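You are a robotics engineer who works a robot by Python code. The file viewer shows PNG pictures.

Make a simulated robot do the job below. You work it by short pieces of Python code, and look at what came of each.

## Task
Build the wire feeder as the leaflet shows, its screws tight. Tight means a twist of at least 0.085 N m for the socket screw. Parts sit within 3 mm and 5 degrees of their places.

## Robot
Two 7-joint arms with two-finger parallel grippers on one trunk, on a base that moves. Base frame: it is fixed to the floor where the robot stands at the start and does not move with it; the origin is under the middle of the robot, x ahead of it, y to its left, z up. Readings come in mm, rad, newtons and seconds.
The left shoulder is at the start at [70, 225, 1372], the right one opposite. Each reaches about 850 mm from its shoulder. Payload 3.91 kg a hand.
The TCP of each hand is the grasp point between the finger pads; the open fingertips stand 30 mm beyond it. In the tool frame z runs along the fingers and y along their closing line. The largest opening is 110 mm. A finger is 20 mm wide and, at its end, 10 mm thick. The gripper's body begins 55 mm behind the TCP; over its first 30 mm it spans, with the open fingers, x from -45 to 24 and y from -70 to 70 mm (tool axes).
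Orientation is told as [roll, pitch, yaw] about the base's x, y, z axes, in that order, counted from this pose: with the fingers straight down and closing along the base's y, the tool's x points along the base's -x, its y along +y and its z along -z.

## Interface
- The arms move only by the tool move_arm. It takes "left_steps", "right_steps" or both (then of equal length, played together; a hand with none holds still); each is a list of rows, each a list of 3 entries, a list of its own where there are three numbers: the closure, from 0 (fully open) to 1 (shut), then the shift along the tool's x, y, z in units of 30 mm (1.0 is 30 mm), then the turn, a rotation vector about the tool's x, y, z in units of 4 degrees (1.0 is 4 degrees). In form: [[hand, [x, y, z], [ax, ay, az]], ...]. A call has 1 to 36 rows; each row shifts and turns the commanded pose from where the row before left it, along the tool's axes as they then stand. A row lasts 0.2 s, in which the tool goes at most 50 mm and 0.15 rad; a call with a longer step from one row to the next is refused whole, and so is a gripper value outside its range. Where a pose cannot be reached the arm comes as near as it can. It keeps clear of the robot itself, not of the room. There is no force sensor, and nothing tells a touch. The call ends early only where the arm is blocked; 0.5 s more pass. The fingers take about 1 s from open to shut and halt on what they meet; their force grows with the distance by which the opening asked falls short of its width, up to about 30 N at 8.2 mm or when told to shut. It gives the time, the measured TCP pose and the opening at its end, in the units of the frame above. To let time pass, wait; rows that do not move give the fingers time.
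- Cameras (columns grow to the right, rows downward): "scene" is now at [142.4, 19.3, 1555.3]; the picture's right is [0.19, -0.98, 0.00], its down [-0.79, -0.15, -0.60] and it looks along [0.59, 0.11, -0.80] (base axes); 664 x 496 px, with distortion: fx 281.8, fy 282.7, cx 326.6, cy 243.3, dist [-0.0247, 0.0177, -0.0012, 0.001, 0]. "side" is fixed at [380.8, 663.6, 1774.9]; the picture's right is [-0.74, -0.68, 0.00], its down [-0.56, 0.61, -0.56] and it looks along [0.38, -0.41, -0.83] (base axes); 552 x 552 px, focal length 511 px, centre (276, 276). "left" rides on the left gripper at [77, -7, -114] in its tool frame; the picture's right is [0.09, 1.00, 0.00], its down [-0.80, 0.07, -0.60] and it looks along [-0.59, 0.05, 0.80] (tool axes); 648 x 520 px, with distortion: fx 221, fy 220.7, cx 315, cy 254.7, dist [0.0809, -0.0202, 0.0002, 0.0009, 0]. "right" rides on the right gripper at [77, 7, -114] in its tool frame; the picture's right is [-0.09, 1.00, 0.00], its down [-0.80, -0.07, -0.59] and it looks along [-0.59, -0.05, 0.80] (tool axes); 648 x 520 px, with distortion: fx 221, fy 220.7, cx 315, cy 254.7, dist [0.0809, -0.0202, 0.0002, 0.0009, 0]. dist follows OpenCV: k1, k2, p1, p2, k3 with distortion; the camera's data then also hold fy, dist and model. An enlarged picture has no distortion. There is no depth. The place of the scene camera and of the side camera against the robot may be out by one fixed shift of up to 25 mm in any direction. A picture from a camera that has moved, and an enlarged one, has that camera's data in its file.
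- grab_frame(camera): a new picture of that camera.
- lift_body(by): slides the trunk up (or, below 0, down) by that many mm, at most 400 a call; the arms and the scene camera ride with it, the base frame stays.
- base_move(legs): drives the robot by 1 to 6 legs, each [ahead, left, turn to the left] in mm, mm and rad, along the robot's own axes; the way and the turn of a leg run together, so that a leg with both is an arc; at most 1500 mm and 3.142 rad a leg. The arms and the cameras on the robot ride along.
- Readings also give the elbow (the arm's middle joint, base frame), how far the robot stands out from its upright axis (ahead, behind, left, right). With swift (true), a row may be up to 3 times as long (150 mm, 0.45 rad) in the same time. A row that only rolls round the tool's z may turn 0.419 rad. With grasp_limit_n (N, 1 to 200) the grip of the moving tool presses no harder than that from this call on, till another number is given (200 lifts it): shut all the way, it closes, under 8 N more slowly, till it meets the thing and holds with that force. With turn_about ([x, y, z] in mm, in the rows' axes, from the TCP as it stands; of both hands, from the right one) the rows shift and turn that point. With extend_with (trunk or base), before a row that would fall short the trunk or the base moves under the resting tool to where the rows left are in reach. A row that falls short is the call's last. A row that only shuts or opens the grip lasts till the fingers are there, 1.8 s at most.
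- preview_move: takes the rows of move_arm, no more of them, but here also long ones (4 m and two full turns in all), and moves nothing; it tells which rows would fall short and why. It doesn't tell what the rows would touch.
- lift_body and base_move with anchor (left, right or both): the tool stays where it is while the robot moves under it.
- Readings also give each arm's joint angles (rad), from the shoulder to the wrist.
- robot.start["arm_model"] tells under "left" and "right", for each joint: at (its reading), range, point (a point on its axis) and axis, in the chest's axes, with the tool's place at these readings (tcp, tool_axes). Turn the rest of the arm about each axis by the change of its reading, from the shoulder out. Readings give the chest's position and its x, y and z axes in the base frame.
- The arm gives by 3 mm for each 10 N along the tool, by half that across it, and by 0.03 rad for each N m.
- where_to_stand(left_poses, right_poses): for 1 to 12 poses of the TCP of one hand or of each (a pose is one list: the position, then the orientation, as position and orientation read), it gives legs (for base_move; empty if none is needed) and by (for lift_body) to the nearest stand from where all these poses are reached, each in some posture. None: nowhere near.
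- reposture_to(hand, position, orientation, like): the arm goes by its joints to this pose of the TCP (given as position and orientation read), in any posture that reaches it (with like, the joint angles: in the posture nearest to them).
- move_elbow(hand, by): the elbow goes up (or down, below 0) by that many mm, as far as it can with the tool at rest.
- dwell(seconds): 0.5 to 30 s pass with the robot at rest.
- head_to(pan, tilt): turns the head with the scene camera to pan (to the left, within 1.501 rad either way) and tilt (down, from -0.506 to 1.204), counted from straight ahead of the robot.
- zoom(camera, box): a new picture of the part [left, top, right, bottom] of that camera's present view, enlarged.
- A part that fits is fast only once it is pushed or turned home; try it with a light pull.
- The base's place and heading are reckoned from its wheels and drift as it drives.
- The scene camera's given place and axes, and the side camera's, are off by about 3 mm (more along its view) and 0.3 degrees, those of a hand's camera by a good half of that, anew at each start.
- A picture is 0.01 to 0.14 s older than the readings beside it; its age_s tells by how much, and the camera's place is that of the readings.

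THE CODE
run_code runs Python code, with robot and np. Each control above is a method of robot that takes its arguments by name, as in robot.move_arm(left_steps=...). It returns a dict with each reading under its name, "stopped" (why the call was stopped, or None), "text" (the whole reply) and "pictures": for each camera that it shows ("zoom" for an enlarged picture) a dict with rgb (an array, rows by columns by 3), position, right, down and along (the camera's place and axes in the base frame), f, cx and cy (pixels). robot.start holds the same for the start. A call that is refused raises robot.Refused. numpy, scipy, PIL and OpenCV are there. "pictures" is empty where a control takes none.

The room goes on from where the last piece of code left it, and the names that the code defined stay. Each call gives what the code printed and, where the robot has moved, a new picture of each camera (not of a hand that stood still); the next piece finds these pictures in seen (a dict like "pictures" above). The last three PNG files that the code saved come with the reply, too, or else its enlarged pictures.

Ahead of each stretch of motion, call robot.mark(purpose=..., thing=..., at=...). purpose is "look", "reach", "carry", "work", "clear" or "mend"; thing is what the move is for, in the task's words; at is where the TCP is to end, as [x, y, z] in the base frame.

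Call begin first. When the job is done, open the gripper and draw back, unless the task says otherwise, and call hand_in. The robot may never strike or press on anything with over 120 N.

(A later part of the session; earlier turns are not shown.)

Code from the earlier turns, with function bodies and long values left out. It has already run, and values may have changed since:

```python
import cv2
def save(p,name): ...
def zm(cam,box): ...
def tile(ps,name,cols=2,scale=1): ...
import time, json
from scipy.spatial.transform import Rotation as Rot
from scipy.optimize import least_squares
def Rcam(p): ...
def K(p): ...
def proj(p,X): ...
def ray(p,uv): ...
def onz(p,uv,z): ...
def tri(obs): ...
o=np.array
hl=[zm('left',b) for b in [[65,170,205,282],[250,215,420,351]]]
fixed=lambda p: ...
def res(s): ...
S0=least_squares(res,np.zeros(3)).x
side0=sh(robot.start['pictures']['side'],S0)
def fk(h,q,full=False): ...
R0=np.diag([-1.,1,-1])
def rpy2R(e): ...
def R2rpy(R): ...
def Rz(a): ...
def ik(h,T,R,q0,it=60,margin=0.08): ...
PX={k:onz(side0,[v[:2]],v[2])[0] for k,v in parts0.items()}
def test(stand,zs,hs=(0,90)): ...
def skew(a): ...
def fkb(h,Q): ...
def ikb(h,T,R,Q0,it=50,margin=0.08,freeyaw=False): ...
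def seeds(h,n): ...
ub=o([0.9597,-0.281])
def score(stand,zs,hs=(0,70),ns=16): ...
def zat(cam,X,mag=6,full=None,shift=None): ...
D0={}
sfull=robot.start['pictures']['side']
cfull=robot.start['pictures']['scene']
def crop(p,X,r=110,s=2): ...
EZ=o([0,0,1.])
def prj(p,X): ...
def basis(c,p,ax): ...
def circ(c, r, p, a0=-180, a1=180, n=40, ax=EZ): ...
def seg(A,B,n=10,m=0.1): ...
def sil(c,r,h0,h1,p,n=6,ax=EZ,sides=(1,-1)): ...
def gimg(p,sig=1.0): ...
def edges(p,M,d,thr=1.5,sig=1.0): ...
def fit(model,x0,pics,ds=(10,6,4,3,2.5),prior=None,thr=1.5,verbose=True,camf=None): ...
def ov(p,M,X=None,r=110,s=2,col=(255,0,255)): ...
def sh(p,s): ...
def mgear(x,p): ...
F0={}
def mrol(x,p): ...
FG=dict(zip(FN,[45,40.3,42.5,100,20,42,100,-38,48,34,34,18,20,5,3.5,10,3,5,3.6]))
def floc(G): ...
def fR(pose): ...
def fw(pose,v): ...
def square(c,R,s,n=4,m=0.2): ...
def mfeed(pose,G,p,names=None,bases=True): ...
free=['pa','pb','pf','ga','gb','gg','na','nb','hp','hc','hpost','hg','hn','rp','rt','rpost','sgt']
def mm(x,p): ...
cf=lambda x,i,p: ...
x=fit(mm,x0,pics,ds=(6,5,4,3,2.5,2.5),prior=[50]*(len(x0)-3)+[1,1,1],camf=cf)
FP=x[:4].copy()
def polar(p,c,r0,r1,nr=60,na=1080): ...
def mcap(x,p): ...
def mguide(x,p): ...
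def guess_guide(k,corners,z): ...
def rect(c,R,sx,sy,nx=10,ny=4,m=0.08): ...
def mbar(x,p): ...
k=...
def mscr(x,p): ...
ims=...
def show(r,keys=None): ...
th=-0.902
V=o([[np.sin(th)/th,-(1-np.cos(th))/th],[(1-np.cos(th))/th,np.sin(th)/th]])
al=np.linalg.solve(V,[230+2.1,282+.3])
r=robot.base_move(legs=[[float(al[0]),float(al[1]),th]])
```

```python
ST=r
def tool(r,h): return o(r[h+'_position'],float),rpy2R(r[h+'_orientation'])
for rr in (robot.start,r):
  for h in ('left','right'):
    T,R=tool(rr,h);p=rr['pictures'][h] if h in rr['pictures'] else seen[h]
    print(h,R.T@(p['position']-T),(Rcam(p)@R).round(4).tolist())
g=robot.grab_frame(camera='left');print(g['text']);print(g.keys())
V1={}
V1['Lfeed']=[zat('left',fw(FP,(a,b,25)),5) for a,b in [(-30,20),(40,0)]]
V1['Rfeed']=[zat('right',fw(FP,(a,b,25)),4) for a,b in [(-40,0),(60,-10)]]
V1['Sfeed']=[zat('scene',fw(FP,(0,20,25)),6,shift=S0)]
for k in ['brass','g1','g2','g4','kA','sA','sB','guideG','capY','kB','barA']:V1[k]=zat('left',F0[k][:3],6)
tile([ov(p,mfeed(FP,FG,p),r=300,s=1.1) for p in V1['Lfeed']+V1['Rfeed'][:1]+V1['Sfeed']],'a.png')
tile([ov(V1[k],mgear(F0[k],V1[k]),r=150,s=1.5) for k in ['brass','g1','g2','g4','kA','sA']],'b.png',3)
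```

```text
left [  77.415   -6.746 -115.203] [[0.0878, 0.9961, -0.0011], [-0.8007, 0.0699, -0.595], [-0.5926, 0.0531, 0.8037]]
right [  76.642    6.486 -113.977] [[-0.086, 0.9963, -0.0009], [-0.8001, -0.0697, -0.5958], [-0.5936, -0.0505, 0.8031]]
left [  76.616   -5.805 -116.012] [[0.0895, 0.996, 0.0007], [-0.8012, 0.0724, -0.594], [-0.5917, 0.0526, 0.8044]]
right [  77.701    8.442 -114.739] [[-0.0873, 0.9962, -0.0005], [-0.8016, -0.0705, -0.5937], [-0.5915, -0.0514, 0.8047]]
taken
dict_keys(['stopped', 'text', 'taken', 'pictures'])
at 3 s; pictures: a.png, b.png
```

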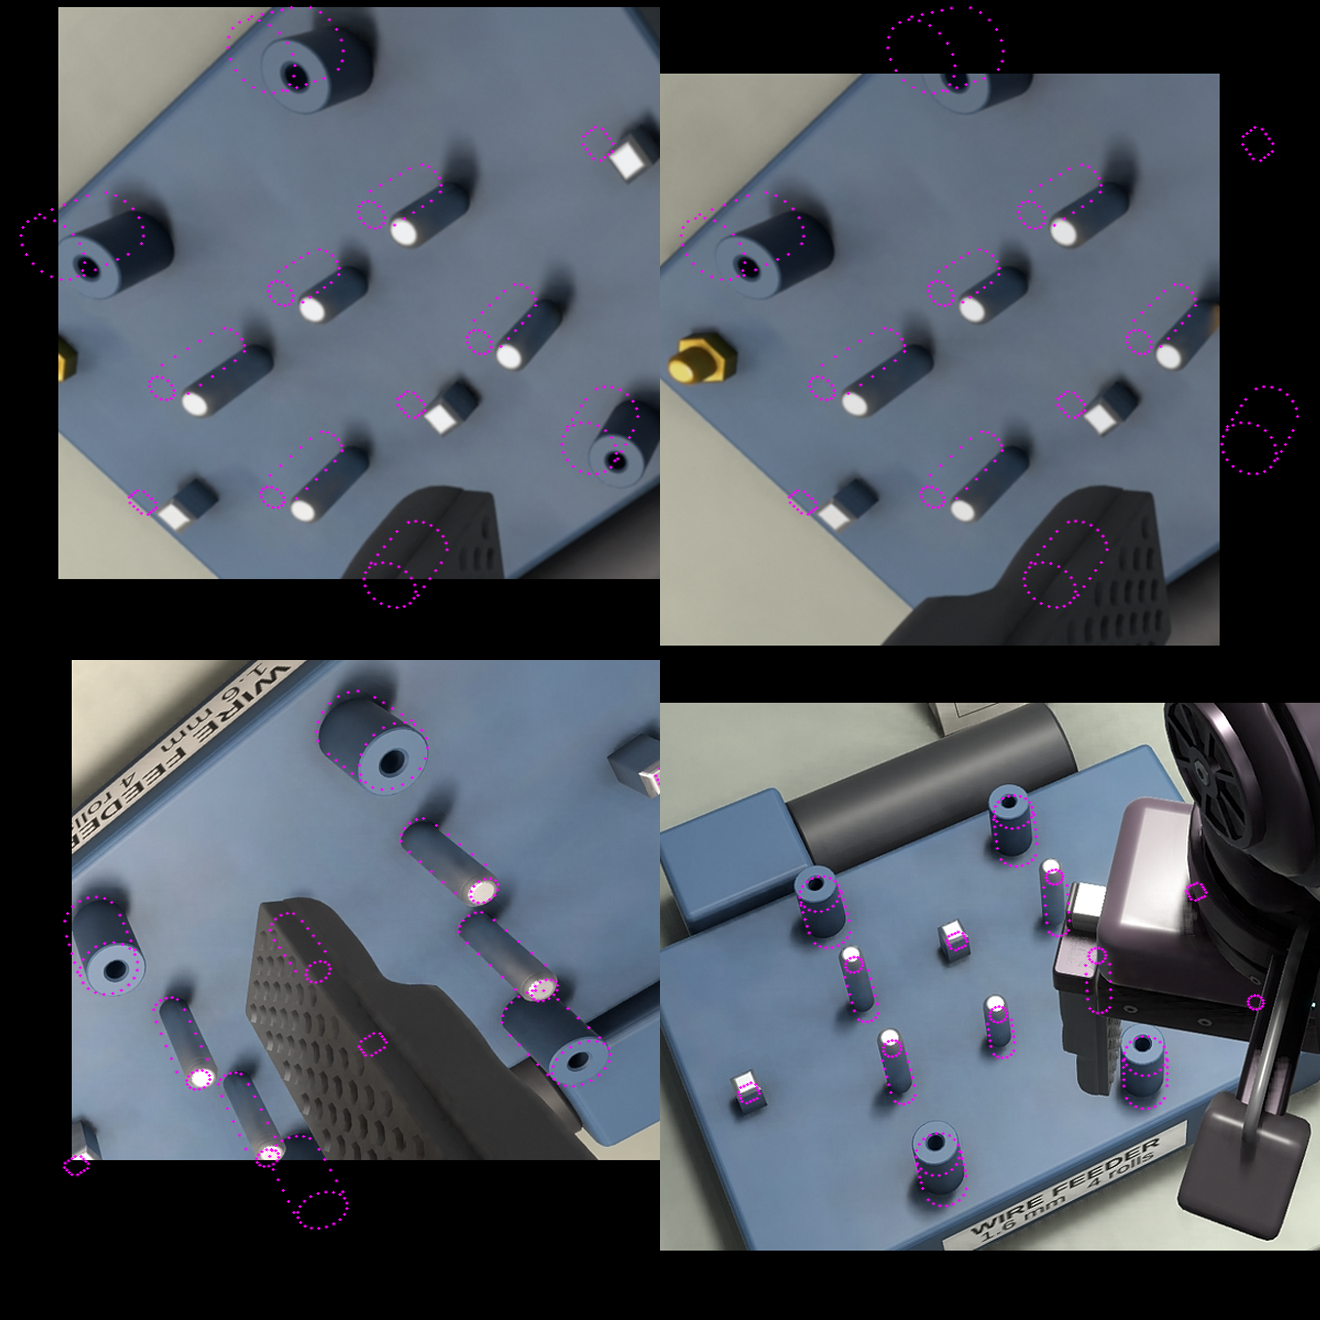

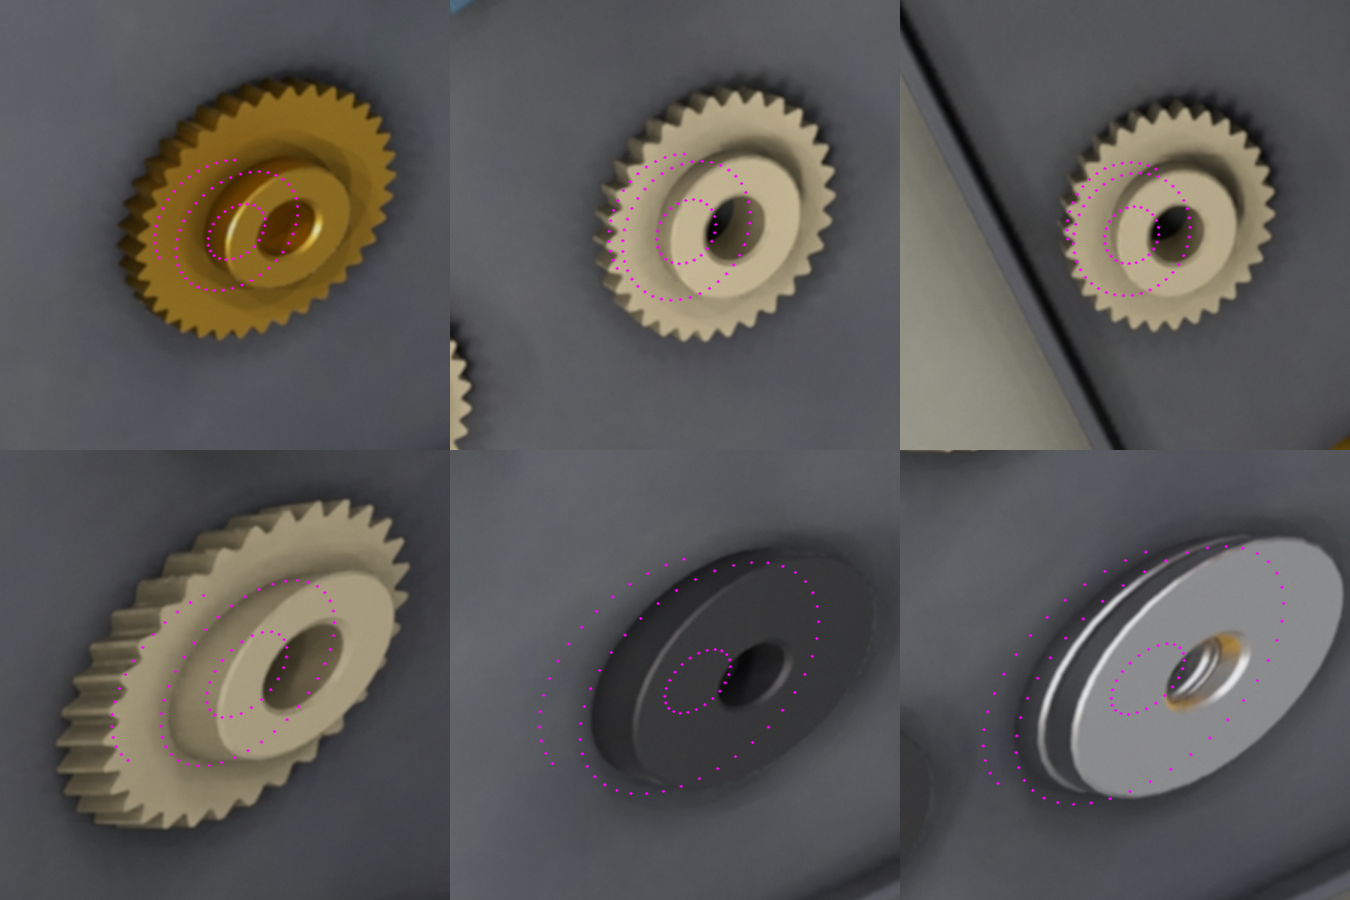

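```python
def coarse(p,M,R=45,step=1):
    G=gimg(p,1.5);k='_grad'
    if k not in p: p[k]=(cv2.Sobel(G,cv2.CV_32F,1,0,ksize=3)/8,cv2.Sobel(G,cv2.CV_32F,0,1,ksize=3)/8)
    gx,gy=p[k];uv=prj(p,M[:,:3]);t=prj(p,M[:,:3]+0.05*M[:,3:])-uv;t/=np.linalg.norm(t,axis=1)[:,None]+1e-12
    H,W=G.shape[:2];P=R+2;S=np.zeros((2*R+1,2*R+1),np.float32)
    gx=cv2.copyMakeBorder(gx,2*P,2*P,2*P,2*P,cv2.BORDER_CONSTANT);gy=cv2.copyMakeBorder(gy,2*P,2*P,2*P,2*P,cv2.BORDER_CONSTANT)
    for (u,v),(tx,ty) in zip(np.round(uv).astype(int),t):
        if u<-P or v<-P or u>=W+P or v>=H+P:continue
        a=gx[v+2*P-R:v+2*P+R+1,u+2*P-R:u+2*P+R+1];b=gy[v+2*P-R:v+2*P+R+1,u+2*P-R:u+2*P+R+1]
        n=np.linalg.norm(-ty*a+tx*b,axis=2);m=np.linalg.norm(tx*a+ty*b,axis=2)
        S+=np.sqrt(np.maximum(n-1.5*m,0))
    j,i=np.unravel_index(S.argmax(),S.shape);return o([i-R,j-R],float)
def shift3(p,X,duv):
    return onz(p,prj(p,X)+duv,X[2])[0]
def mk(kind,ang=0.,ax=EZ):
    # model about a reference point c (top centre)
    if kind=='gear':return lambda c,p:np.vstack([circ(c,11.68,p,ax=ax),circ(c,5.42,p,n=24,ax=ax),circ(c-ax*9.6,11.9,p,-70,70,16,ax)])
    if kind=='steel':return lambda c,p:np.vstack([circ(c,19.45,p,ax=ax,n=60),circ(c,5.37,p,n=24,ax=ax)])
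    if kind=='black':return lambda c,p:np.vstack([circ(c,19.45,p,ax=ax,n=60),circ(c,5.37,p,n=24,ax=ax),circ(c-ax*10.8,19.5,p,-70,70,24,ax)])
    if kind=='cap':return lambda c,p:np.vstack([circ(c,7.6,p,n=24,ax=ax),circ(c-ax*2.8,10.9,p,-100,100,20,ax),sil(c,10.9,-20,-3,p,6,ax),circ(c-ax*20,10.9,p,-70,70,16,ax)])
    if kind=='guide':return lambda c,p:mguide(np.r_[c,ang,11.8,35.5],p)
    if kind=='bar':return lambda c,p:mbar(np.r_[c,ang,74.2,11.9,6,20.25,63.2,5.42,3.37],p)
    if kind=='screw':return lambda c,p:mscr(np.r_[c,4.95,6],p)
KIND={'brass':'gear','g1':'gear','g2':'gear','g3':'gear','g4':'gear','sA':'steel','sB':'steel','kA':'black','kB':'black','capK':'cap','capY':'cap',
 'guideY':'guide','guideG':'guide','guideR':'guide','barA':'bar','barB':'bar','scr1':'screw','scr2':'screw','scr3':'screw','scr4':'screw'}
def locate(p,m,X,R=45,ds=(4,3,2.5),verbose=False):
    X=o(X[:3],float)
    if R: X=shift3(p,X,coarse(p,m(X,p),R))
    xy=fit(lambda x,p:m(np.r_[x,X[2]],p),X[:2],[p],ds=ds,verbose=verbose)
    return np.r_[xy,X[2]]
ANG={'guideY':F0['guideY'][3],'guideG':F0['guideG'][3],'guideR':F0['guideR'][3],'barA':1.315,'barB':1.315}
MAP={k:F0[k][:3].copy() for k in KIND};MAP['barB']=o([686,320,807.]);MAP['capK'][2]=MAP['capY'][2]=812
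OBS=[]  # (view id, picture, point name, uv)
ims=[]
def addobs(vid,p,k,R=45):
    m=mk(KIND[k],ANG.get(k,0));X=locate(p,m,MAP[k],R);OBS.append((vid,p,k,prj(p,X)[0]))
    uv=prj(p,m(X,p)[:,:3]);rr=int(np.abs(uv-uv.mean(0)).max()*1.15)+4;ims.append(cv2.resize(ov(p,m(X,p),r=rr,s=max(1,round(100/rr))),(200,200),interpolation=cv2.INTER_AREA))
for k in KIND:
    pp=D0['bars'] if k[:3]=='bar' else D0['holder'] if k[:3]=='scr' else D0[k]
    addobs('side',pp[0],k,25)
    if k!='guideY':addobs('scene0',pp[1],k,25)
for k in ['brass','g1','g2','g4','kA','sA','sB','guideG','capY','barA']:addobs('L1',V1[k],k,60)
tile(ims,'a.png',8)
```

```text
at 3 s; pictures: a.png
```

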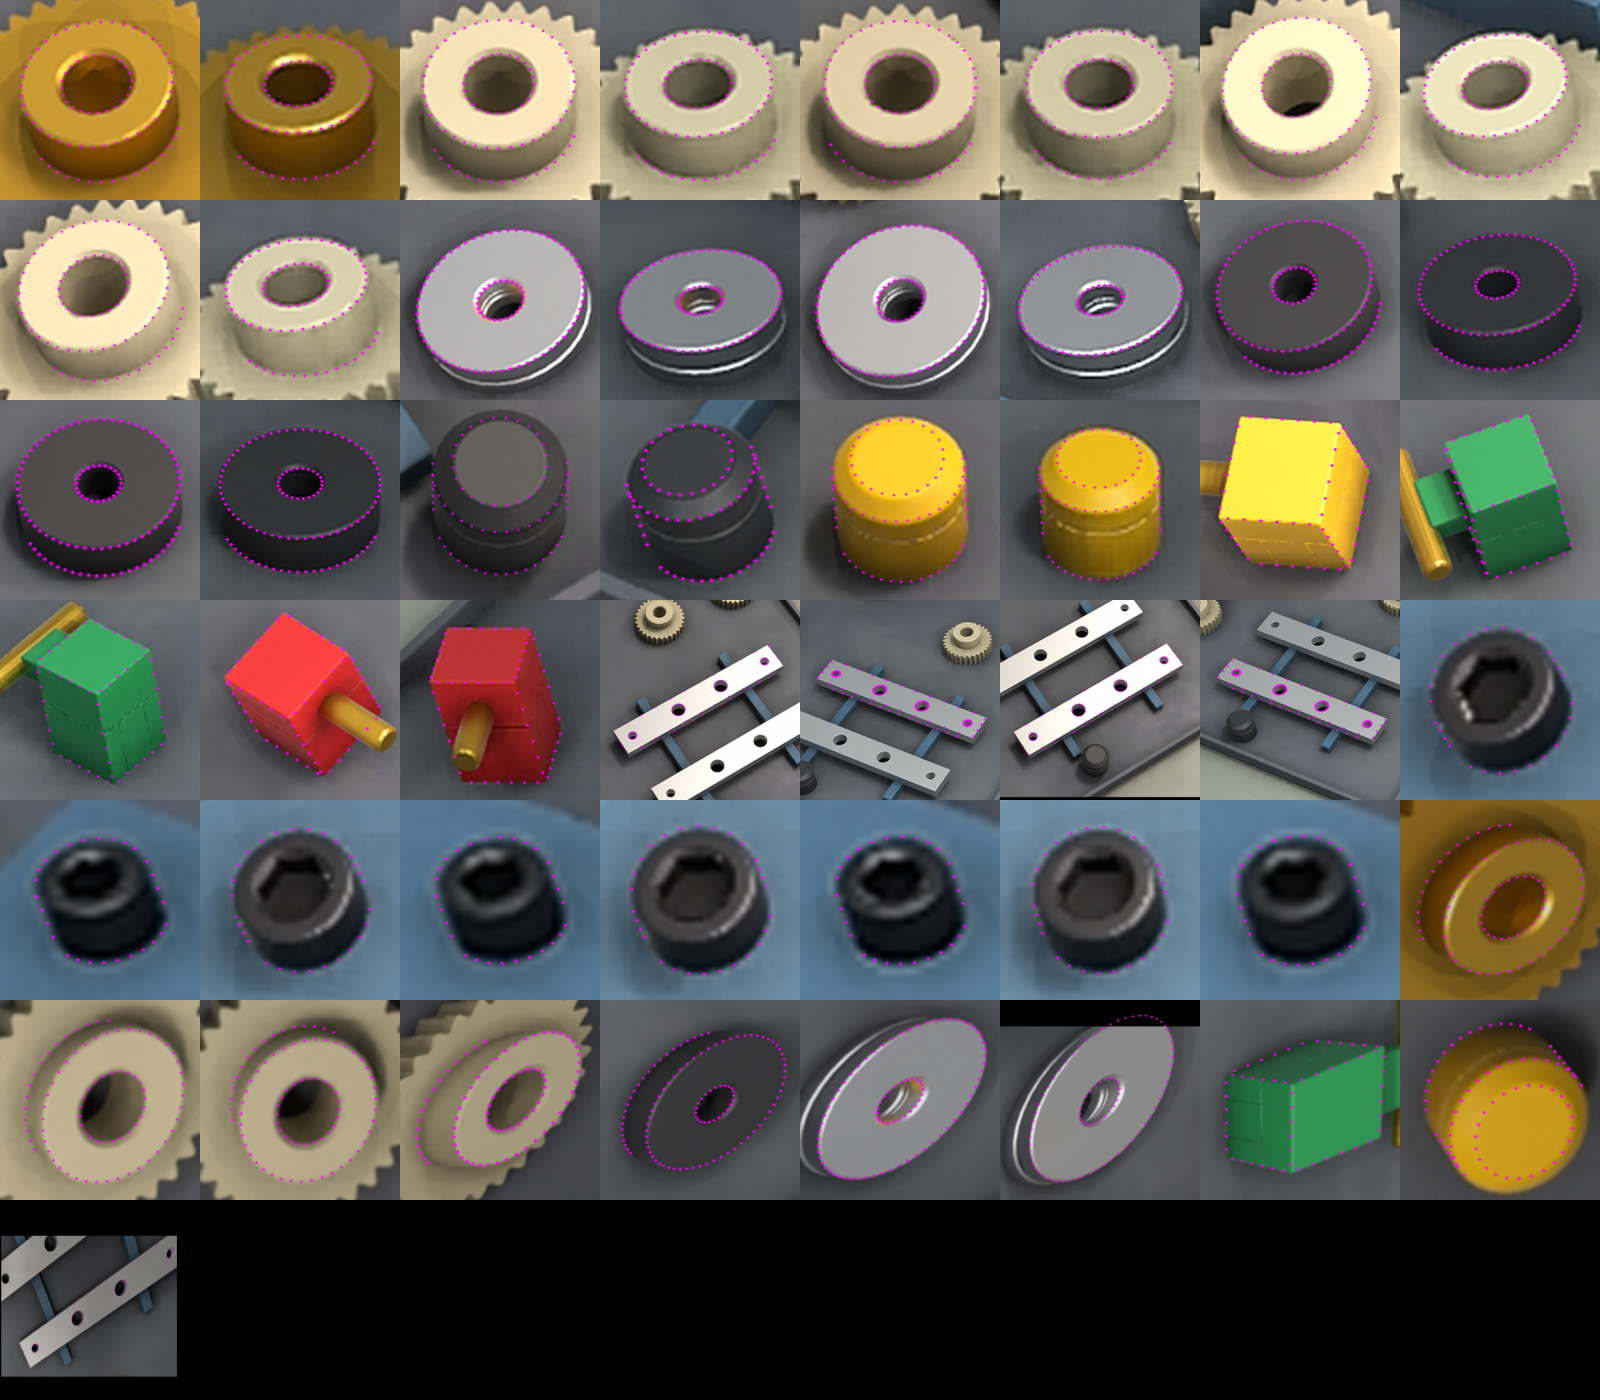

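```python
def quality(p,M,d=2.5):
    e,nn,ok=edges(p,M,d);r=((prj(p,M[:,:3])-e)*nn).sum(1);return (ok&(np.abs(r)<1.0)).mean()
def featmodel(k,R,G=None):
    G=G or FG;ax=R[:,2]
    if k in('C','FL','FR','RL','RR'):return lambda c,p:circ(c,G['rt'],p,n=24,ax=ax)
    if k[0]=='p':return lambda c,p:np.vstack([circ(c,G['rpost']-.4,p,n=36,ax=ax)])
    if k[0]=='g':return lambda c,p:square(c,R,G['sgt'],5)
    return lambda c,p:circ(c,G['rt']-.3,p,n=24,ax=ax)
def feedobs(vid,p,R=45,names=None,qmin=0.7,store=None,pose=None):
    pose=FP if pose is None else pose
    L=floc(FG);names=names or list(L);H,W=p['rgb'].shape[:2]
    names=[k for k in names if (np.abs(prj(p,fw(pose,L[k]))[0]-[W/2,H/2])<[W/2+R,H/2+R]).all()]
    if not names:return []
    c0=fw(pose,(0,20,30));M=mfeed(pose,FG,p,names);c0=M[:,:3].mean(0)
    dX=shift3(p,c0,coarse(p,M,R))-c0 if R else np.zeros(3)
    out=[]
    for k in names:
        m=featmodel(k,fR(pose));X=fw(pose,L[k])+dX;uv=prj(p,m(X,p)[:,:3])
        if uv.min()<4 or uv[:,0].max()>W-4 or uv[:,1].max()>H-4:continue
        X=locate(p,m,X,6,ds=(3,2.5,2));q=quality(p,m(X,p))
        if q>qmin:
            out.append((vid,p,'F'+k,prj(p,X)[0]))
            uv=prj(p,m(X,p)[:,:3]);rr=int(np.abs(uv-uv.mean(0)).max()*1.3)+4
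            ims.append(cv2.resize(ov(p,m(X,p),r=rr,s=max(1,round(60/rr))),(120,120),interpolation=cv2.INTER_AREA))
    (OBS if store is None else store).extend(out);return out
ims=[]
for p in D0['feeder']:print([a[2] for a in feedobs('side',p,8)])
for p in V1['Lfeed']:print([a[2] for a in feedobs('L1',p)])
for p in V1['Rfeed']:print([a[2] for a in feedobs('R1',p)])
for p in V1['Sfeed']:print([a[2] for a in feedobs('S1',p)])
for p in D0['lfeed']+[hl[0]]:print([a[2] for a in feedobs('L0',p,15)])
tile(ims,'a.png',12)
```

```text
['FC', 'FFL', 'FFR', 'FRL', 'FRR', 'FpFL', 'FpFR', 'FpRL', 'FgY', 'FgR', 'FgG']
['FC', 'FFL', 'FFR', 'FRL', 'FRR', 'FpFL', 'FpFR', 'FpRR', 'FgR', 'FgG', 'Fnip']
['FC', 'FFL', 'FFR', 'FRL', 'FRR', 'FpFL', 'FpRL', 'FpRR', 'FgY', 'FgG']
['FC', 'FFL', 'FFR', 'FRL', 'FRR', 'FpFL', 'FpRL', 'FgY', 'FgR', 'FgG']
['FC', 'FFL', 'FFR', 'FRL', 'FRR', 'FpFR', 'FgR', 'FgG', 'Fnip']
['FFL', 'FFR', 'FRL', 'FpFL', 'FpFR', 'FpRL', 'FgY']
['FFR', 'FRR', 'FpFR', 'FgR', 'Fnip']
['FC', 'FFL', 'FRL', 'FRR', 'FpFL', 'FpFR', 'FpRL', 'FpRR', 'FgY', 'FgG']
['FC', 'FFR', 'FRR', 'FgR']
['FC', 'FFR', 'FRR', 'FpFL', 'FgR']
at 3 s; pictures: a.png
```

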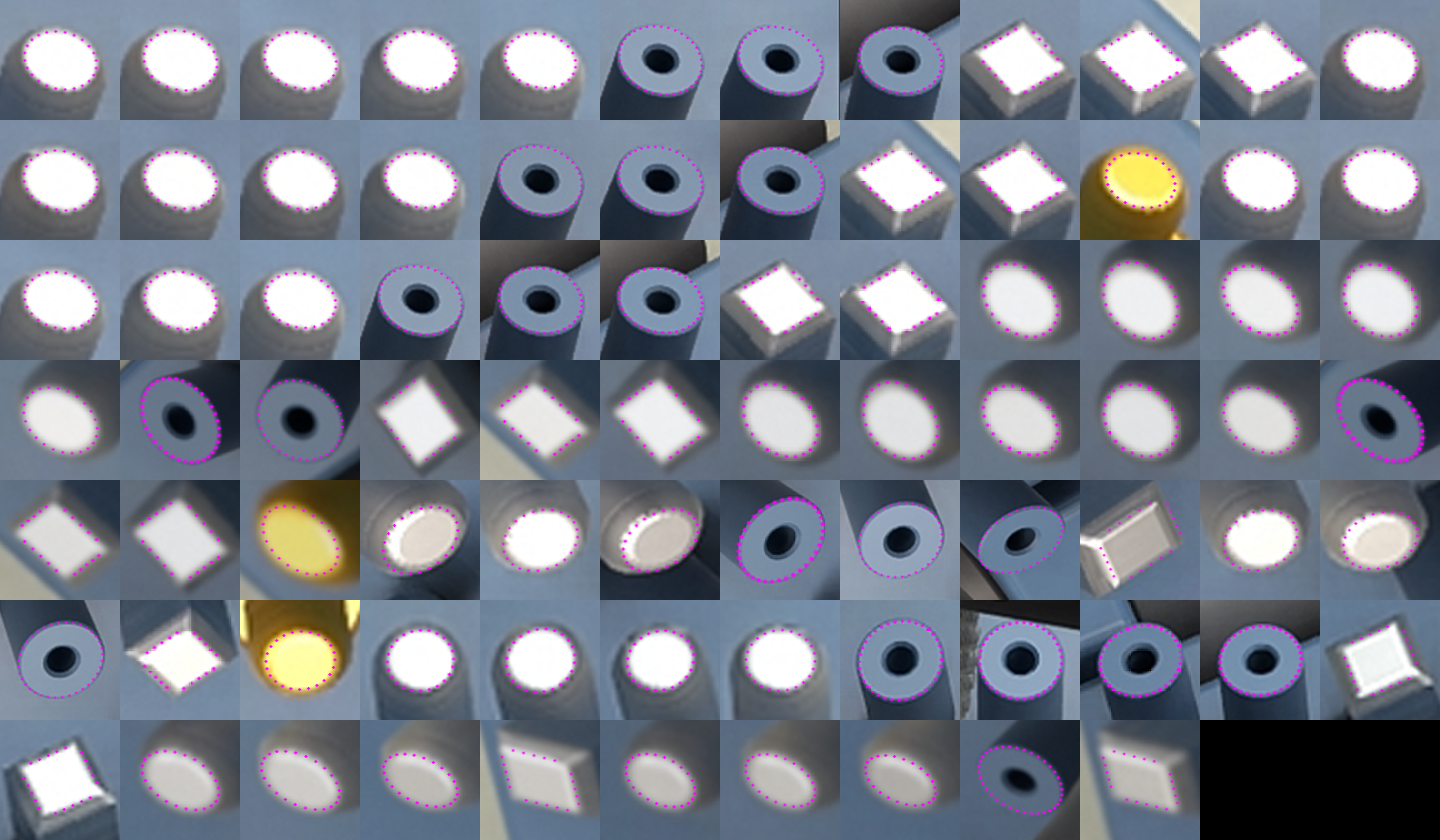

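```python
OBS=[a for a in OBS if not(a[0]=='R1' and a[2]=='FgY') and not(a[0]=='L1' and a[2]=='capY')]
def corr(p,c):
    q=dict(p);R=Rcam(p);q['position']=p['position']+R.T@c[:3];R2=Rot.from_rotvec(c[3:6]).as_matrix()@R
    q['right'],q['down'],q['along']=R2;q['_R']=R2;return q
def odo(p,c):
    q=dict(p);Z=Rz(c[2]);q['position']=Z@p['position']+o([c[0],c[1],0]);R2=Rcam(p)@Z.T
    q['right'],q['down'],q['along']=R2;q['_R']=R2;return q
GF=['pa','pb','pf','ga','gb','gg','na','nb','hp','hpost','hg','hn']
ZK={'gear':811,'steel':803,'black':803,'cap':812,'guide':828,'bar':807,'screw':818}
CAL={'L':np.zeros(6),'R':np.zeros(6),'S':np.zeros(6),'side':np.zeros(6),'scene0':np.zeros(6),'odo':np.zeros(3)}
VC={}
def bundle(vs=(0.3,0.001),verbose=True):
    global FP
    views=sorted({a[0] for a in OBS if a[0][0] in 'LRS'});ks=list(KIND);zs=list(ZK)
    blocks=[(('cal',k),CAL[k],np.zeros(len(CAL[k])),pr) for k,pr in [('L',[1.5]*3+[.003]*3),('R',[1.5]*3+[.003]*3),('S',[8]*3+[.005]*3),('side',[15]*3+[.015]*3),('scene0',[15]*3+[.015]*3),('odo',[8,8,.01])]]
    blocks+=[(('v',v),VC.get(v,np.zeros(6)),np.zeros(6),[vs[0]]*3+[vs[1]]*3) for v in views]
    blocks+=[(('p',k),MAP[k][:2],MAP[k][:2],[50,50]) for k in ks]+[(('z',k),[ZK[k]],[ZK[k]],[50]) for k in zs]
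    blocks+=[(('f',0),FP,FP,[50,50,50,1]),(('g',0),[FG[k] for k in GF],[FG[k] for k in GF],[5]*len(GF))]
    idx={};n=0
    for b in blocks:idx[b[0]]=slice(n,n+len(b[1]));n+=len(b[1])
    x0=np.concatenate([b[1] for b in blocks]);xm=np.concatenate([b[2] for b in blocks]);sg=np.concatenate([b[3] for b in blocks]).astype(float)
    byv={}
    for a in OBS:byv.setdefault(a[0],[]).append(a)
    pre={}
    for v,A in byv.items():
        p=A[0][1];d=o([Rcam(a[1])@ray(a[1],a[3])[0] for a in A]);pre[v]=({k:p[k] for k in('position','right','down','along')},d,[a[2] for a in A],o([a[1]['f'] for a in A]))
    def resv(x):
        G=dict(FG);G.update(zip(GF,x[idx['g',0]]));L=floc(G);fp=x[idx['f',0]];Rf=fR(fp)
        W={'F'+k:fp[:3]+Rf@o(L[k]) for k in L};W.update({k:np.r_[x[idx['p',k]],x[idx['z',KIND[k]]]] for k in ks});out={}
        for v,(p,d,names,f) in pre.items():
            if v in('side','scene0'):q=corr(p,x[idx['cal',v]])
            else:
                q=corr(p,x[idx['cal',v[0]]]+x[idx['v',v]])
                if v[1:]=='0':q=odo(q,x[idx['cal','odo']])
            c=(o([W[k] for k in names])-q['position'])@q['_R'].T;D=np.linalg.norm(c,axis=1)[:,None]
            e=(c-d*D);out[v]=(e,np.hypot(0.12,D*0.00025))
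        return out
    def rs(x): return np.concatenate([(e/s).ravel() for e,s in resv(x).values()]+[(x-xm)/sg])
    def loss(z):
        m=len(z)-n;out=np.vstack([np.log1p(z),1/(1+z),-1/(1+z)**2]);out[:,m:]=np.vstack([z[m:],np.ones(n),np.zeros(n)]);return out
    sc_=np.where(sg<0.1,1e-3,1.);sc_[idx['f',0].start+3]=1e-3
    x=least_squares(rs,x0,x_scale=sc_,max_nfev=8).x
    S=least_squares(rs,x,x_scale=sc_,loss=loss,f_scale=2,max_nfev=12);x=S.x
    for k in CAL:CAL[k]=x[idx['cal',k]]
    for v in views:VC[v]=x[idx['v',v]]
    for k in zs:ZK[k]=x[idx['z',k]][0]
    for k in ks:MAP[k]=np.r_[x[idx['p',k]],ZK[KIND[k]]]
    FP=x[idx['f',0]].copy();FG.update(zip(GF,x[idx['g',0]]))
    if verbose:
        sd_=np.sqrt(np.diag(np.linalg.inv(S.jac.T@S.jac)))
        for k in CAL:print(k,CAL[k][:3].round(2),(CAL[k][3:]*1000).round(1),'+-',sd_[idx['cal',k]][:3].round(2))
        for v,(e,s) in resv(x).items():print(v,len(e),'rms %.2f'%np.sqrt((e**2).sum(1).mean()),VC[v][:3].round(2) if v in VC else '',(VC[v][3:]*1000).round(1) if v in VC else '')
        print('FP',FP,'+-',sd_[idx['f',0]],{k:round(float(FG[k]),2) for k in GF});print({k:round(float(z),2) for k,z in ZK.items()})
t0=time.time();bundle();print(time.time()-t0)
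```

```text
L [-0.49 -0.24  1.56] [-2.7 -0.4 -0.2] +- [1.33 1.18 1.11]
R [-0.2   0.36 -1.4 ] [1.9 0.3 1. ] +- [1.32 1.17 1.14]
S [-3.79  0.5  -1.77] [ 1.7 -3.2  1.7] +- [2.81 2.73 2.71]
side [-5.87  1.89 -7.57] [-0.3  2.1  4.7] +- [2.89 2.56 4.72]
scene0 [-4.83 -4.08  4.32] [-1.8 -1.3  8.9] +- [2.25 2.37 3.63]
odo [ 4.98 -1.32  0.01] [] +- [1.91 1.68 0.  ]
side 52 rms 0.12  
scene0 19 rms 0.09  
L1 28 rms 0.06 [-0.02 -0.01  0.05] [-0.2  0.2  0. ]
R1 11 rms 0.17 [-0.01  0.01 -0.06] [0.2 0.  0.1]
S1 10 rms 0.15 [-0.01  0.   -0.  ] [ 0.1 -0.1  0.1]
L0 9 rms 0.07 [-0.    0.    0.01] [-0.1 -0.3 -0. ]
FP [613.847   7.21  829.087  -0.233] +- [1.214 1.373 2.268 0.002] {'pa': 44.88, 'pb': 40.92, 'pf': 43.38, 'ga': 101.69, 'gb': 20.39, 'gg': 45.27, 'na': 99.51, 'nb': -37.46, 'hp': 42.44, 'hpost': 31.38, 'hg': 17.02, 'hn': 18.07}
{'gear': 808.15, 'steel': 800.0, 'black': 800.01, 'cap': 809.28, 'guide': 824.37, 'bar': 804.41, 'screw': 812.86}
0.47617268562316895
at 3 s; pictures: none, as the robot has not moved
```

```python
sideC=corr(side0,CAL['side'])
wl=onz(sideC,[(5,320),(150,255),(325,174)],786);print('wall',wl,wl[:,:2]@ub)
print({k:(v.round(1).tolist(),round(float(v[:2]@ub))) for k,v in MAP.items()})
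from scipy.spatial.transform import Slerp
def mount_nom(h):
    s=-1 if h=='left' else 1;a=np.radians(36.5);Z=Rz(s*np.radians(5))
    Rc=o([[0,1,0],[-np.cos(a),0,-np.sin(a)],[-np.sin(a),0,np.cos(a)]])@Z.T
    return Z@o([77.3,0,-114.3]),Rc
MOUNT={h:mount_nom(h) for h in('left','right')}
def toolcam(p,h):
    t,Rc=MOUNT[h];R=Rcam(p).T@Rc;return p['position']-R@t,R
LOG=[];CUR={};CLO={'left':0.,'right':0.};PIC={}
def upd(r=None,hands=('left','right')):
    for h in hands:
        p=robot.grab_frame(camera=h)['pictures'][h];PIC[h]=p;CUR[h]=toolcam(p,h)
        if r is not None:LOG.append((h,tool(r,h),{k:p[k] for k in('position','right','down','along')},r[h+'_joint angles'],r['chest position']))
upd(ST)
def down(psi): return Rz(psi)@R0
def yaw(R): return R2rpy(R)[2]
def plan(T0,Ra,c0,wps,v=32.,w=0.12,acc=12.,vend=None,rad=25.):
    # wps: (pos, R or None, closure or None); returns sampled (T,R,c) per row, corners rounded
    P=[o(T0,float)];Rs=[Ra];Cs=[c0]
    for T,R,c in wps:P.append(o(T,float));Rs.append(Rs[-1] if R is None else R);Cs.append(Cs[-1] if c is None else c)
    P=o(P);n=len(P);rv=[Rot.from_matrix(Rs[i].T@Rs[i+1]).as_rotvec() for i in range(n-1)]
    Ls=o([max(np.linalg.norm(P[i+1]-P[i]),1e-6) for i in range(n-1)])
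    s=np.linspace(0,n-1,(n-1)*200+1);X=np.stack([np.interp(s,np.arange(n),P[:,k]) for k in range(3)],1)
    for i in range(1,n-1):
        ri=rad[i-1] if hasattr(rad,'__len__') else rad
        a=min(ri/Ls[i-1],.5);b=min(ri/Ls[i],.5)
        if ri<=0:continue
        A=P[i]+(P[i-1]-P[i])*a;B=P[i]+(P[i+1]-P[i])*b;m=(s>=i-a)&(s<=i+b)
        t=np.where(s[m]<i,.5*(s[m]-i+a)/a,.5+.5*(s[m]-i)/b)[:,None];X[m]=(1-t)**2*A+2*t*(1-t)*P[i]+t*t*B
    idx=np.minimum(s.astype(int),n-2);ang=o([np.linalg.norm(r) for r in rv])[idx[:-1]]/200
    d=np.maximum(np.maximum(np.linalg.norm(np.diff(X,axis=0),axis=1),ang*v/w),1e-9);S=np.r_[0,np.cumsum(d)];Lt=S[-1]
    vv=np.minimum(v,np.minimum(np.sqrt(2*acc*(S+0.3)),np.sqrt(2*(vend or acc)*(Lt-S+0.3))))
    tt=np.r_[0,np.cumsum(d/(0.5*(vv[1:]+vv[:-1])))];N=max(1,int(np.ceil(tt[-1])));out=[]
    for k in range(1,N+1):
        sk=np.interp(k/N*tt[-1],tt,s);i=min(int(sk),n-2);f=sk-i
        out.append((o([np.interp(sk,s,X[:,j]) for j in range(3)]),Rs[i]@Rot.from_rotvec(rv[i]*f).as_matrix(),Cs[i]+(Cs[i+1]-Cs[i])*f))
    return out
def torows(T0,Ra,pts):
    rows=[];T,R=T0,Ra
    for T2,R2,c in pts:
        rows.append([float(np.clip(c,0,1)),(R.T@(T2-T)/30).tolist(),(np.degrees(Rot.from_matrix(R.T@R2).as_rotvec())/4).tolist()]);T,R=T2,R2
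    return rows
def cw(wd): return 1-wd/110.
def brief(r,hs=('left',)):
    for h in hs:
        T,R=CUR[h];print(h,'cam',T.round(2),(R2rpy(R)).round(4),'| read',r[h+'_position'],r[h+'_orientation'],'w',r[h+'_width'],'\n  q',r[h+'_joint angles'],'elbow',r[h+'_elbow'],'chest z',r['chest position'][2],'t',r['time_s'],'stopped',r['stopped'])
# right observer pose
az=np.radians(45);pit=np.radians(6);zt_=o([np.cos(az)*np.cos(pit),np.sin(az)*np.cos(pit),-np.sin(pit)]);xt_=EZ-zt_*zt_[2];xt_/=np.linalg.norm(xt_)
RO=np.c_[xt_,np.cross(zt_,xt_),zt_];TO=o([385,-230,968.])-RO@MOUNT['right'][0];print('observer',TO)
LIFT=130
pr=plan(*CUR['right'],0,[(TO+EZ*LIFT,RO,0)]);rowsR=torows(*CUR['right'],pr)
TH=MAP['brass']+EZ*(21.5+35+LIFT)
pl=plan(*CUR['left'],0,[(TH,down(-0.9),cw(38))],v=20);rowsL=torows(*CUR['left'],pl)
print(len(rowsR),len(rowsL))
print(robot.preview_move(right_steps=rowsR)['text']);print(robot.preview_move(left_steps=rowsL)['text'])
```

```text
wall [[1177.115  675.329  786.   ]
 [1082.317  345.671  786.   ]
 [ 949.072 -146.159  786.   ]] [939.91  941.566 951.895]
{'brass': ([944.2, 315.8, 808.2], 817), 'g1': ([830.5, 275.3, 808.2], 720), 'g2': ([809.4, 205.8, 808.2], 719), 'g3': ([771.7, 448.0, 808.2], 615), 'g4': ([936.1, 488.2, 808.2], 761), 'sA': ([1018.1, 493.6, 800.0], 838), 'sB': ([886.0, 512.8, 800.0], 706), 'kA': ([998.5, 435.9, 800.0], 836), 'kB': ([949.4, 197.6, 800.0], 856), 'capK': ([658.9, 365.3, 809.3], 530), 'capY': ([885.9, 202.2, 809.3], 793), 'guideY': ([747.9, 616.8, 824.4], 544), 'guideG': ([888.9, 372.0, 824.4], 749), 'guideR': ([956.4, 555.1, 824.4], 762), 'barA': ([749.6, 310.1, 804.4], 632), 'barB': ([691.7, 324.9, 804.4], 573), 'scr1': ([844.3, 579.4, 812.9], 647), 'scr2': ([833.1, 535.9, 812.9], 649), 'scr3': ([822.0, 492.4, 812.9], 651), 'scr4':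 ([810.9, 448.9, 812.9], 652)}
observer [ 454.924 -150.548  879.468]
19 17
right hand would fall short: row 3, 4, 5, 6, 7, 8, 9, 10, 11, 12, 13, 14, 15, 16, 17, 18 (row 3: joint 6 at its end (1 is at the shoulder); short by 8.0 mm and 0.105 rad; another posture of the arm reaches the last pose; with extend_with the robot looks for a place from which the rows are in reach)
every row is in reach
at 3 s; pictures: scene, side
```

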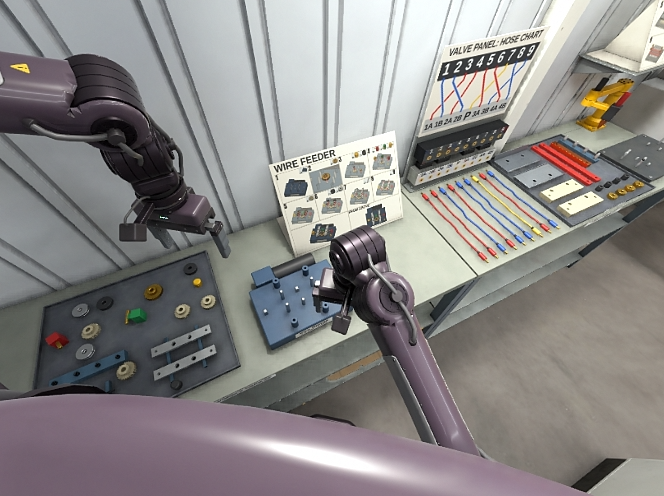

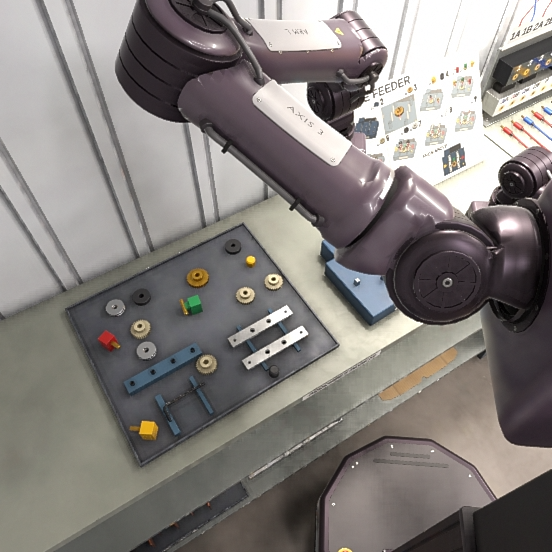

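```python
def chest(r): return o(r['chest position'],float),o(r['chest axes'],float).T
Cc,Rc_=chest(ST);print(Rc_)
print('check',Cc+Rc_@fk('right',ST['right_joint angles'])[0],ST['right_position'],Cc+Rc_.T@fk('right',ST['right_joint angles'])[0])
Q,e=ikb('right',Rc_.T@(TO+EZ*LIFT-Cc),Rc_.T@RO,np.vstack([ST['right_joint angles'],seeds('right',200)]),margin=0.15,it=80)
Q=Q[e<1e-3];q0=o(ST['right_joint angles']);i=np.argsort(np.linalg.norm(Q-q0,axis=1));print(q0)
for q in Q[i][::8][:14]:print(q,(Cc+Rc_@fk('right',q,True)[2][3]).round())
```

```text
[[ 0.626  0.78   0.003]
 [-0.78   0.626 -0.001]
 [-0.003 -0.002  1.   ]]
check [ 469.66   -11.539 1017.086] [473.0, -12.5, 1014.7] [ 460.087  564.739 1019.455]
[ 0.051 -0.079 -0.625  1.909 -0.084 -1.997  0.703]
[ 1.247  0.622 -2.415  1.173  0.992  0.958 -1.575] [ 116. -207. 1279.]
[ 1.232  0.658 -2.344  1.206  0.879  0.992 -1.656] [ 106. -207. 1279.]
[ 1.197  0.717 -2.207  1.258  0.655  1.04  -1.816] [  88. -206. 1276.]
[ 1.14   0.77  -2.044  1.298  0.39   1.074 -2.004] [  72. -203. 1270.]
[ 1.078  0.8   -1.892  1.316  0.153  1.088 -2.17 ] [  61. -199. 1263.]
[ 0.924  0.809 -1.559  1.304 -0.337  1.078 -2.512] [  50. -187. 1240.]
[ 0.805  0.765 -1.297  1.247 -0.713  1.03  -2.778] [  53. -176. 1218.]
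[ 0.779  0.747 -1.233  1.226 -0.803  1.011 -2.842] [  55. -172. 1212.]
[ 0.776  0.745 -1.226  1.224 -0.813  1.009 -2.85 ] [  55. -172. 1212.]
at 3 s; pictures: none, as the robot has not moved
```

```python
like=[1.078,0.8,-1.892,1.316,0.153,1.088,-2.17]
for f in np.linspace(0,1,7):
    T,R=fk('right',q0+(o(like)-q0)*f);print((Cc+Rc_@T).round(),(Rc_@R)[:,2].round(2))
robot.mark(purpose='clear',thing='right hand off the wire feeder base, to watch it from the side',at=(TO+EZ*LIFT).tolist())
r=robot.reposture_to(hand='right',position=(TO+EZ*LIFT).tolist(),orientation=R2rpy(RO).tolist(),like=like);upd(r);brief(r,('left','right'));ST=r
```

```text
[ 470.  -12. 1017.] [ 0. -0. -1.]
[ 566.  -31. 1013.] [ 0.4  -0.22 -0.89]
[ 630.  -38. 1015.] [ 0.72 -0.23 -0.65]
[ 652.  -43. 1011.] [ 0.91 -0.07 -0.41]
[ 628.  -61. 1002.] [ 0.95  0.19 -0.24]
[560. -98. 997.] [ 0.87  0.47 -0.15]
[ 455. -151. 1010.] [ 0.7  0.7 -0.1]
left cam [ 726.86  159.02 1126.79] [-0.003  0.003 -0.894] | read [727.0, 158.5, 1126.3] [-0.002, 0.001, -0.895] w 110.0 
  q [-0.59, 2.15, 0.431, 2.119, -1.117, 0.279, 2.473] elbow [709.9, 427.0, 1505.3] chest z 1371.3 t 8.3 stopped None
right cam [ 456.46 -151.55 1008.32] [-0.001  1.463 -2.363] | read [455.8, -149.9, 1009.2] [-0.011, 1.463, -2.372] w 109.5 
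  q [1.084, 0.817, -1.894, 1.344, 0.145, 1.072, -2.178] elbow [55.9, -198.3, 1264.0] chest z 1371.3 t 8.3 stopped None
at 8 s; pictures: scene, right, side
```

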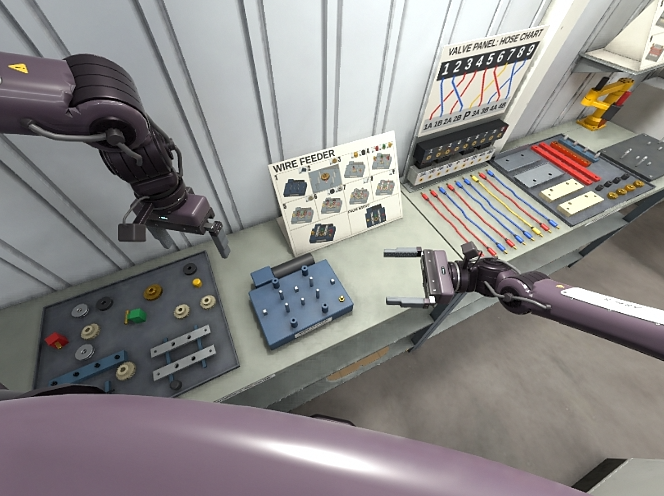

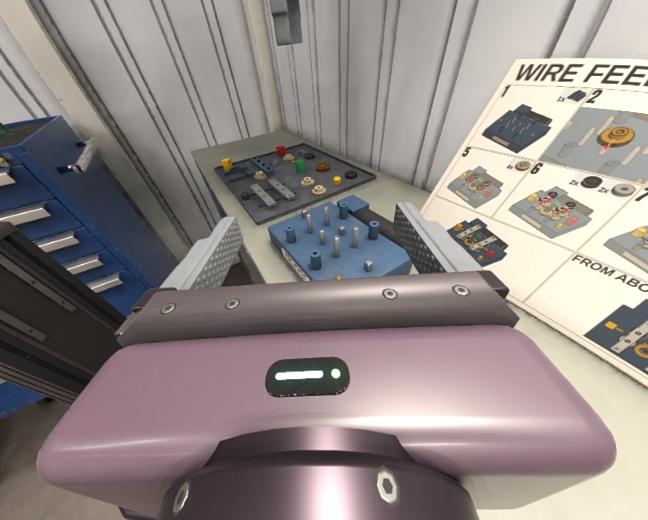

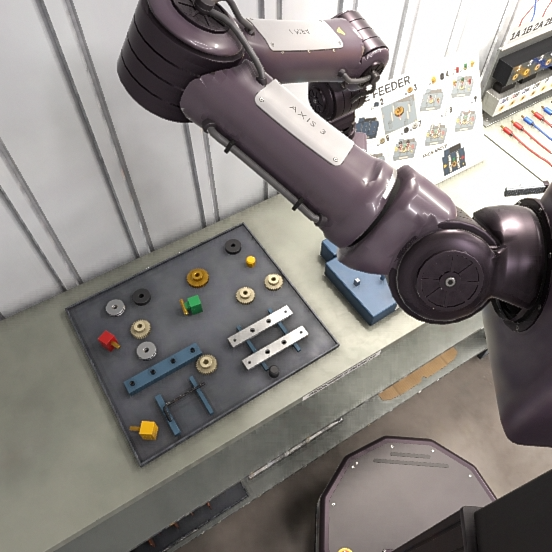

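```python
ims=[]
def cz(cam,X,mag=6):
    key={'left':'L','right':'R','scene':'S'}[cam];p=robot.grab_frame(camera=cam)['pictures'][cam]
    s=S0 if cam=='scene' else np.zeros(3)
    z=zat(cam,X,mag,corr(sh(p,s),CAL[key]));return sh(z,s)
def feedobs2(vid,p,R=12,**k):
    # search with the corrected camera, store with the given one
    st=[];feedobs(vid,corr(p,CAL[vid[0]]),R,store=st,**k);OBS.extend([(a[0],p,a[2],a[3]) for a in st]);return [a[2] for a in st]
def partobs(vid,p,k,R=20):
    q=corr(p,CAL[vid[0]]);m=mk(KIND[k],ANG.get(k,0));X=locate(q,m,MAP[k],R);OBS.append((vid,p,k,prj(q,X)[0]))
    uv=prj(q,m(X,q)[:,:3]);rr=int(np.abs(uv-uv.mean(0)).max()*1.15)+4;ims.append(cv2.resize(ov(q,m(X,q),r=rr,s=max(1,round(60/rr))),(120,120),interpolation=cv2.INTER_AREA));return X
pr_=cz('right',fw(FP,(0,20,25)),5.5);print(feedobs2('R2',pr_))
ps_=cz('scene',fw(FP,(0,20,25)),6);print(feedobs2('S2',ps_))
for k in ['brass','g1','g2','g3','kB','sA','barA','barB']:
    partobs('R2',cz('right',MAP[k],8),k,12);partobs('S2',cz('scene',MAP[k],8),k,12)
tile(ims,'a.png',10)
tile([zm('right',b) for b in [[440,150,520,214],[500,170,600,250],[440,210,520,274],[570,280,648,380]]],'b.png')
tile([zm('scene',[375,230,520,339]),zm('scene',[105,140,245,245])],'c.png')
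bundle()
```

```text
['FC', 'FFL', 'FFR', 'FRL', 'FRR', 'FgY', 'FgR', 'FgG']
['FC', 'FFL', 'FFR', 'FRL', 'FRR', 'FpFL', 'FpFR', 'FpRR', 'FgY', 'FgR', 'FgG', 'Fnip']
L [ 0.36 -0.38  1.93] [-3.3 -0.3  0.8] +- [1.28 0.79 1.07]
R [-2.13  0.11 -0.41] [0.1 0.2 1.9] +- [0.83 0.46 0.96]
S [-5.08  1.68 -4.8 ] [ 0.4 -6.7  3.8] +- [1.29 1.36 1.96]
side [ -7.58   2.8  -14.07] [0.6 1.8 5.8] +- [2.51 2.08 3.11]
scene0 [-4.53 -3.95 -0.82] [ 0.4 -1.3  9.3] +- [1.8  1.89 2.36]
odo [ 2.34 -0.65  0.01] [] +- [1.01 1.46 0.  ]
side 52 rms 0.19  
scene0 19 rms 0.22  
L1 28 rms 0.09 [ 0.02 -0.    0.06] [-0.2  0.3  0.2]
R1 11 rms 0.18 [-0.1   0.04 -0.07] [0.5 0.2 0.3]
S1 10 rms 0.14 [ 0.01 -0.02 -0.05] [ 0.  -0.1  0.1]
L0 9 rms 0.08 [-0.   -0.01  0.02] [-0.1 -0.3 -0.1]
R2 16 rms 0.79 [ 0.01 -0.03  0.06] [-0.5 -0.2 -0.1]
S2 20 rms 0.16 [-0.02  0.02  0.04] [-0.  -0.2  0. ]
FP [613.784   5.702 825.241  -0.232] +- [1.097 0.433 0.884 0.001] {'pa': 45.31, 'pb': 41.26, 'pf': 43.77, 'ga': 102.64, 'gb': 20.48, 'gg': 45.6, 'na': 100.47, 'nb': -37.88, 'hp': 42.55, 'hpost': 31.43, 'hg': 16.97, 'hn': 17.99}
{'gear': 803.29, 'steel': 795.16, 'black': 795.48, 'cap': 805.13, 'guide': 819.92, 'bar': 801.59, 'screw': 808.5}
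at 8 s; pictures: a.png, b.png, c.png
```

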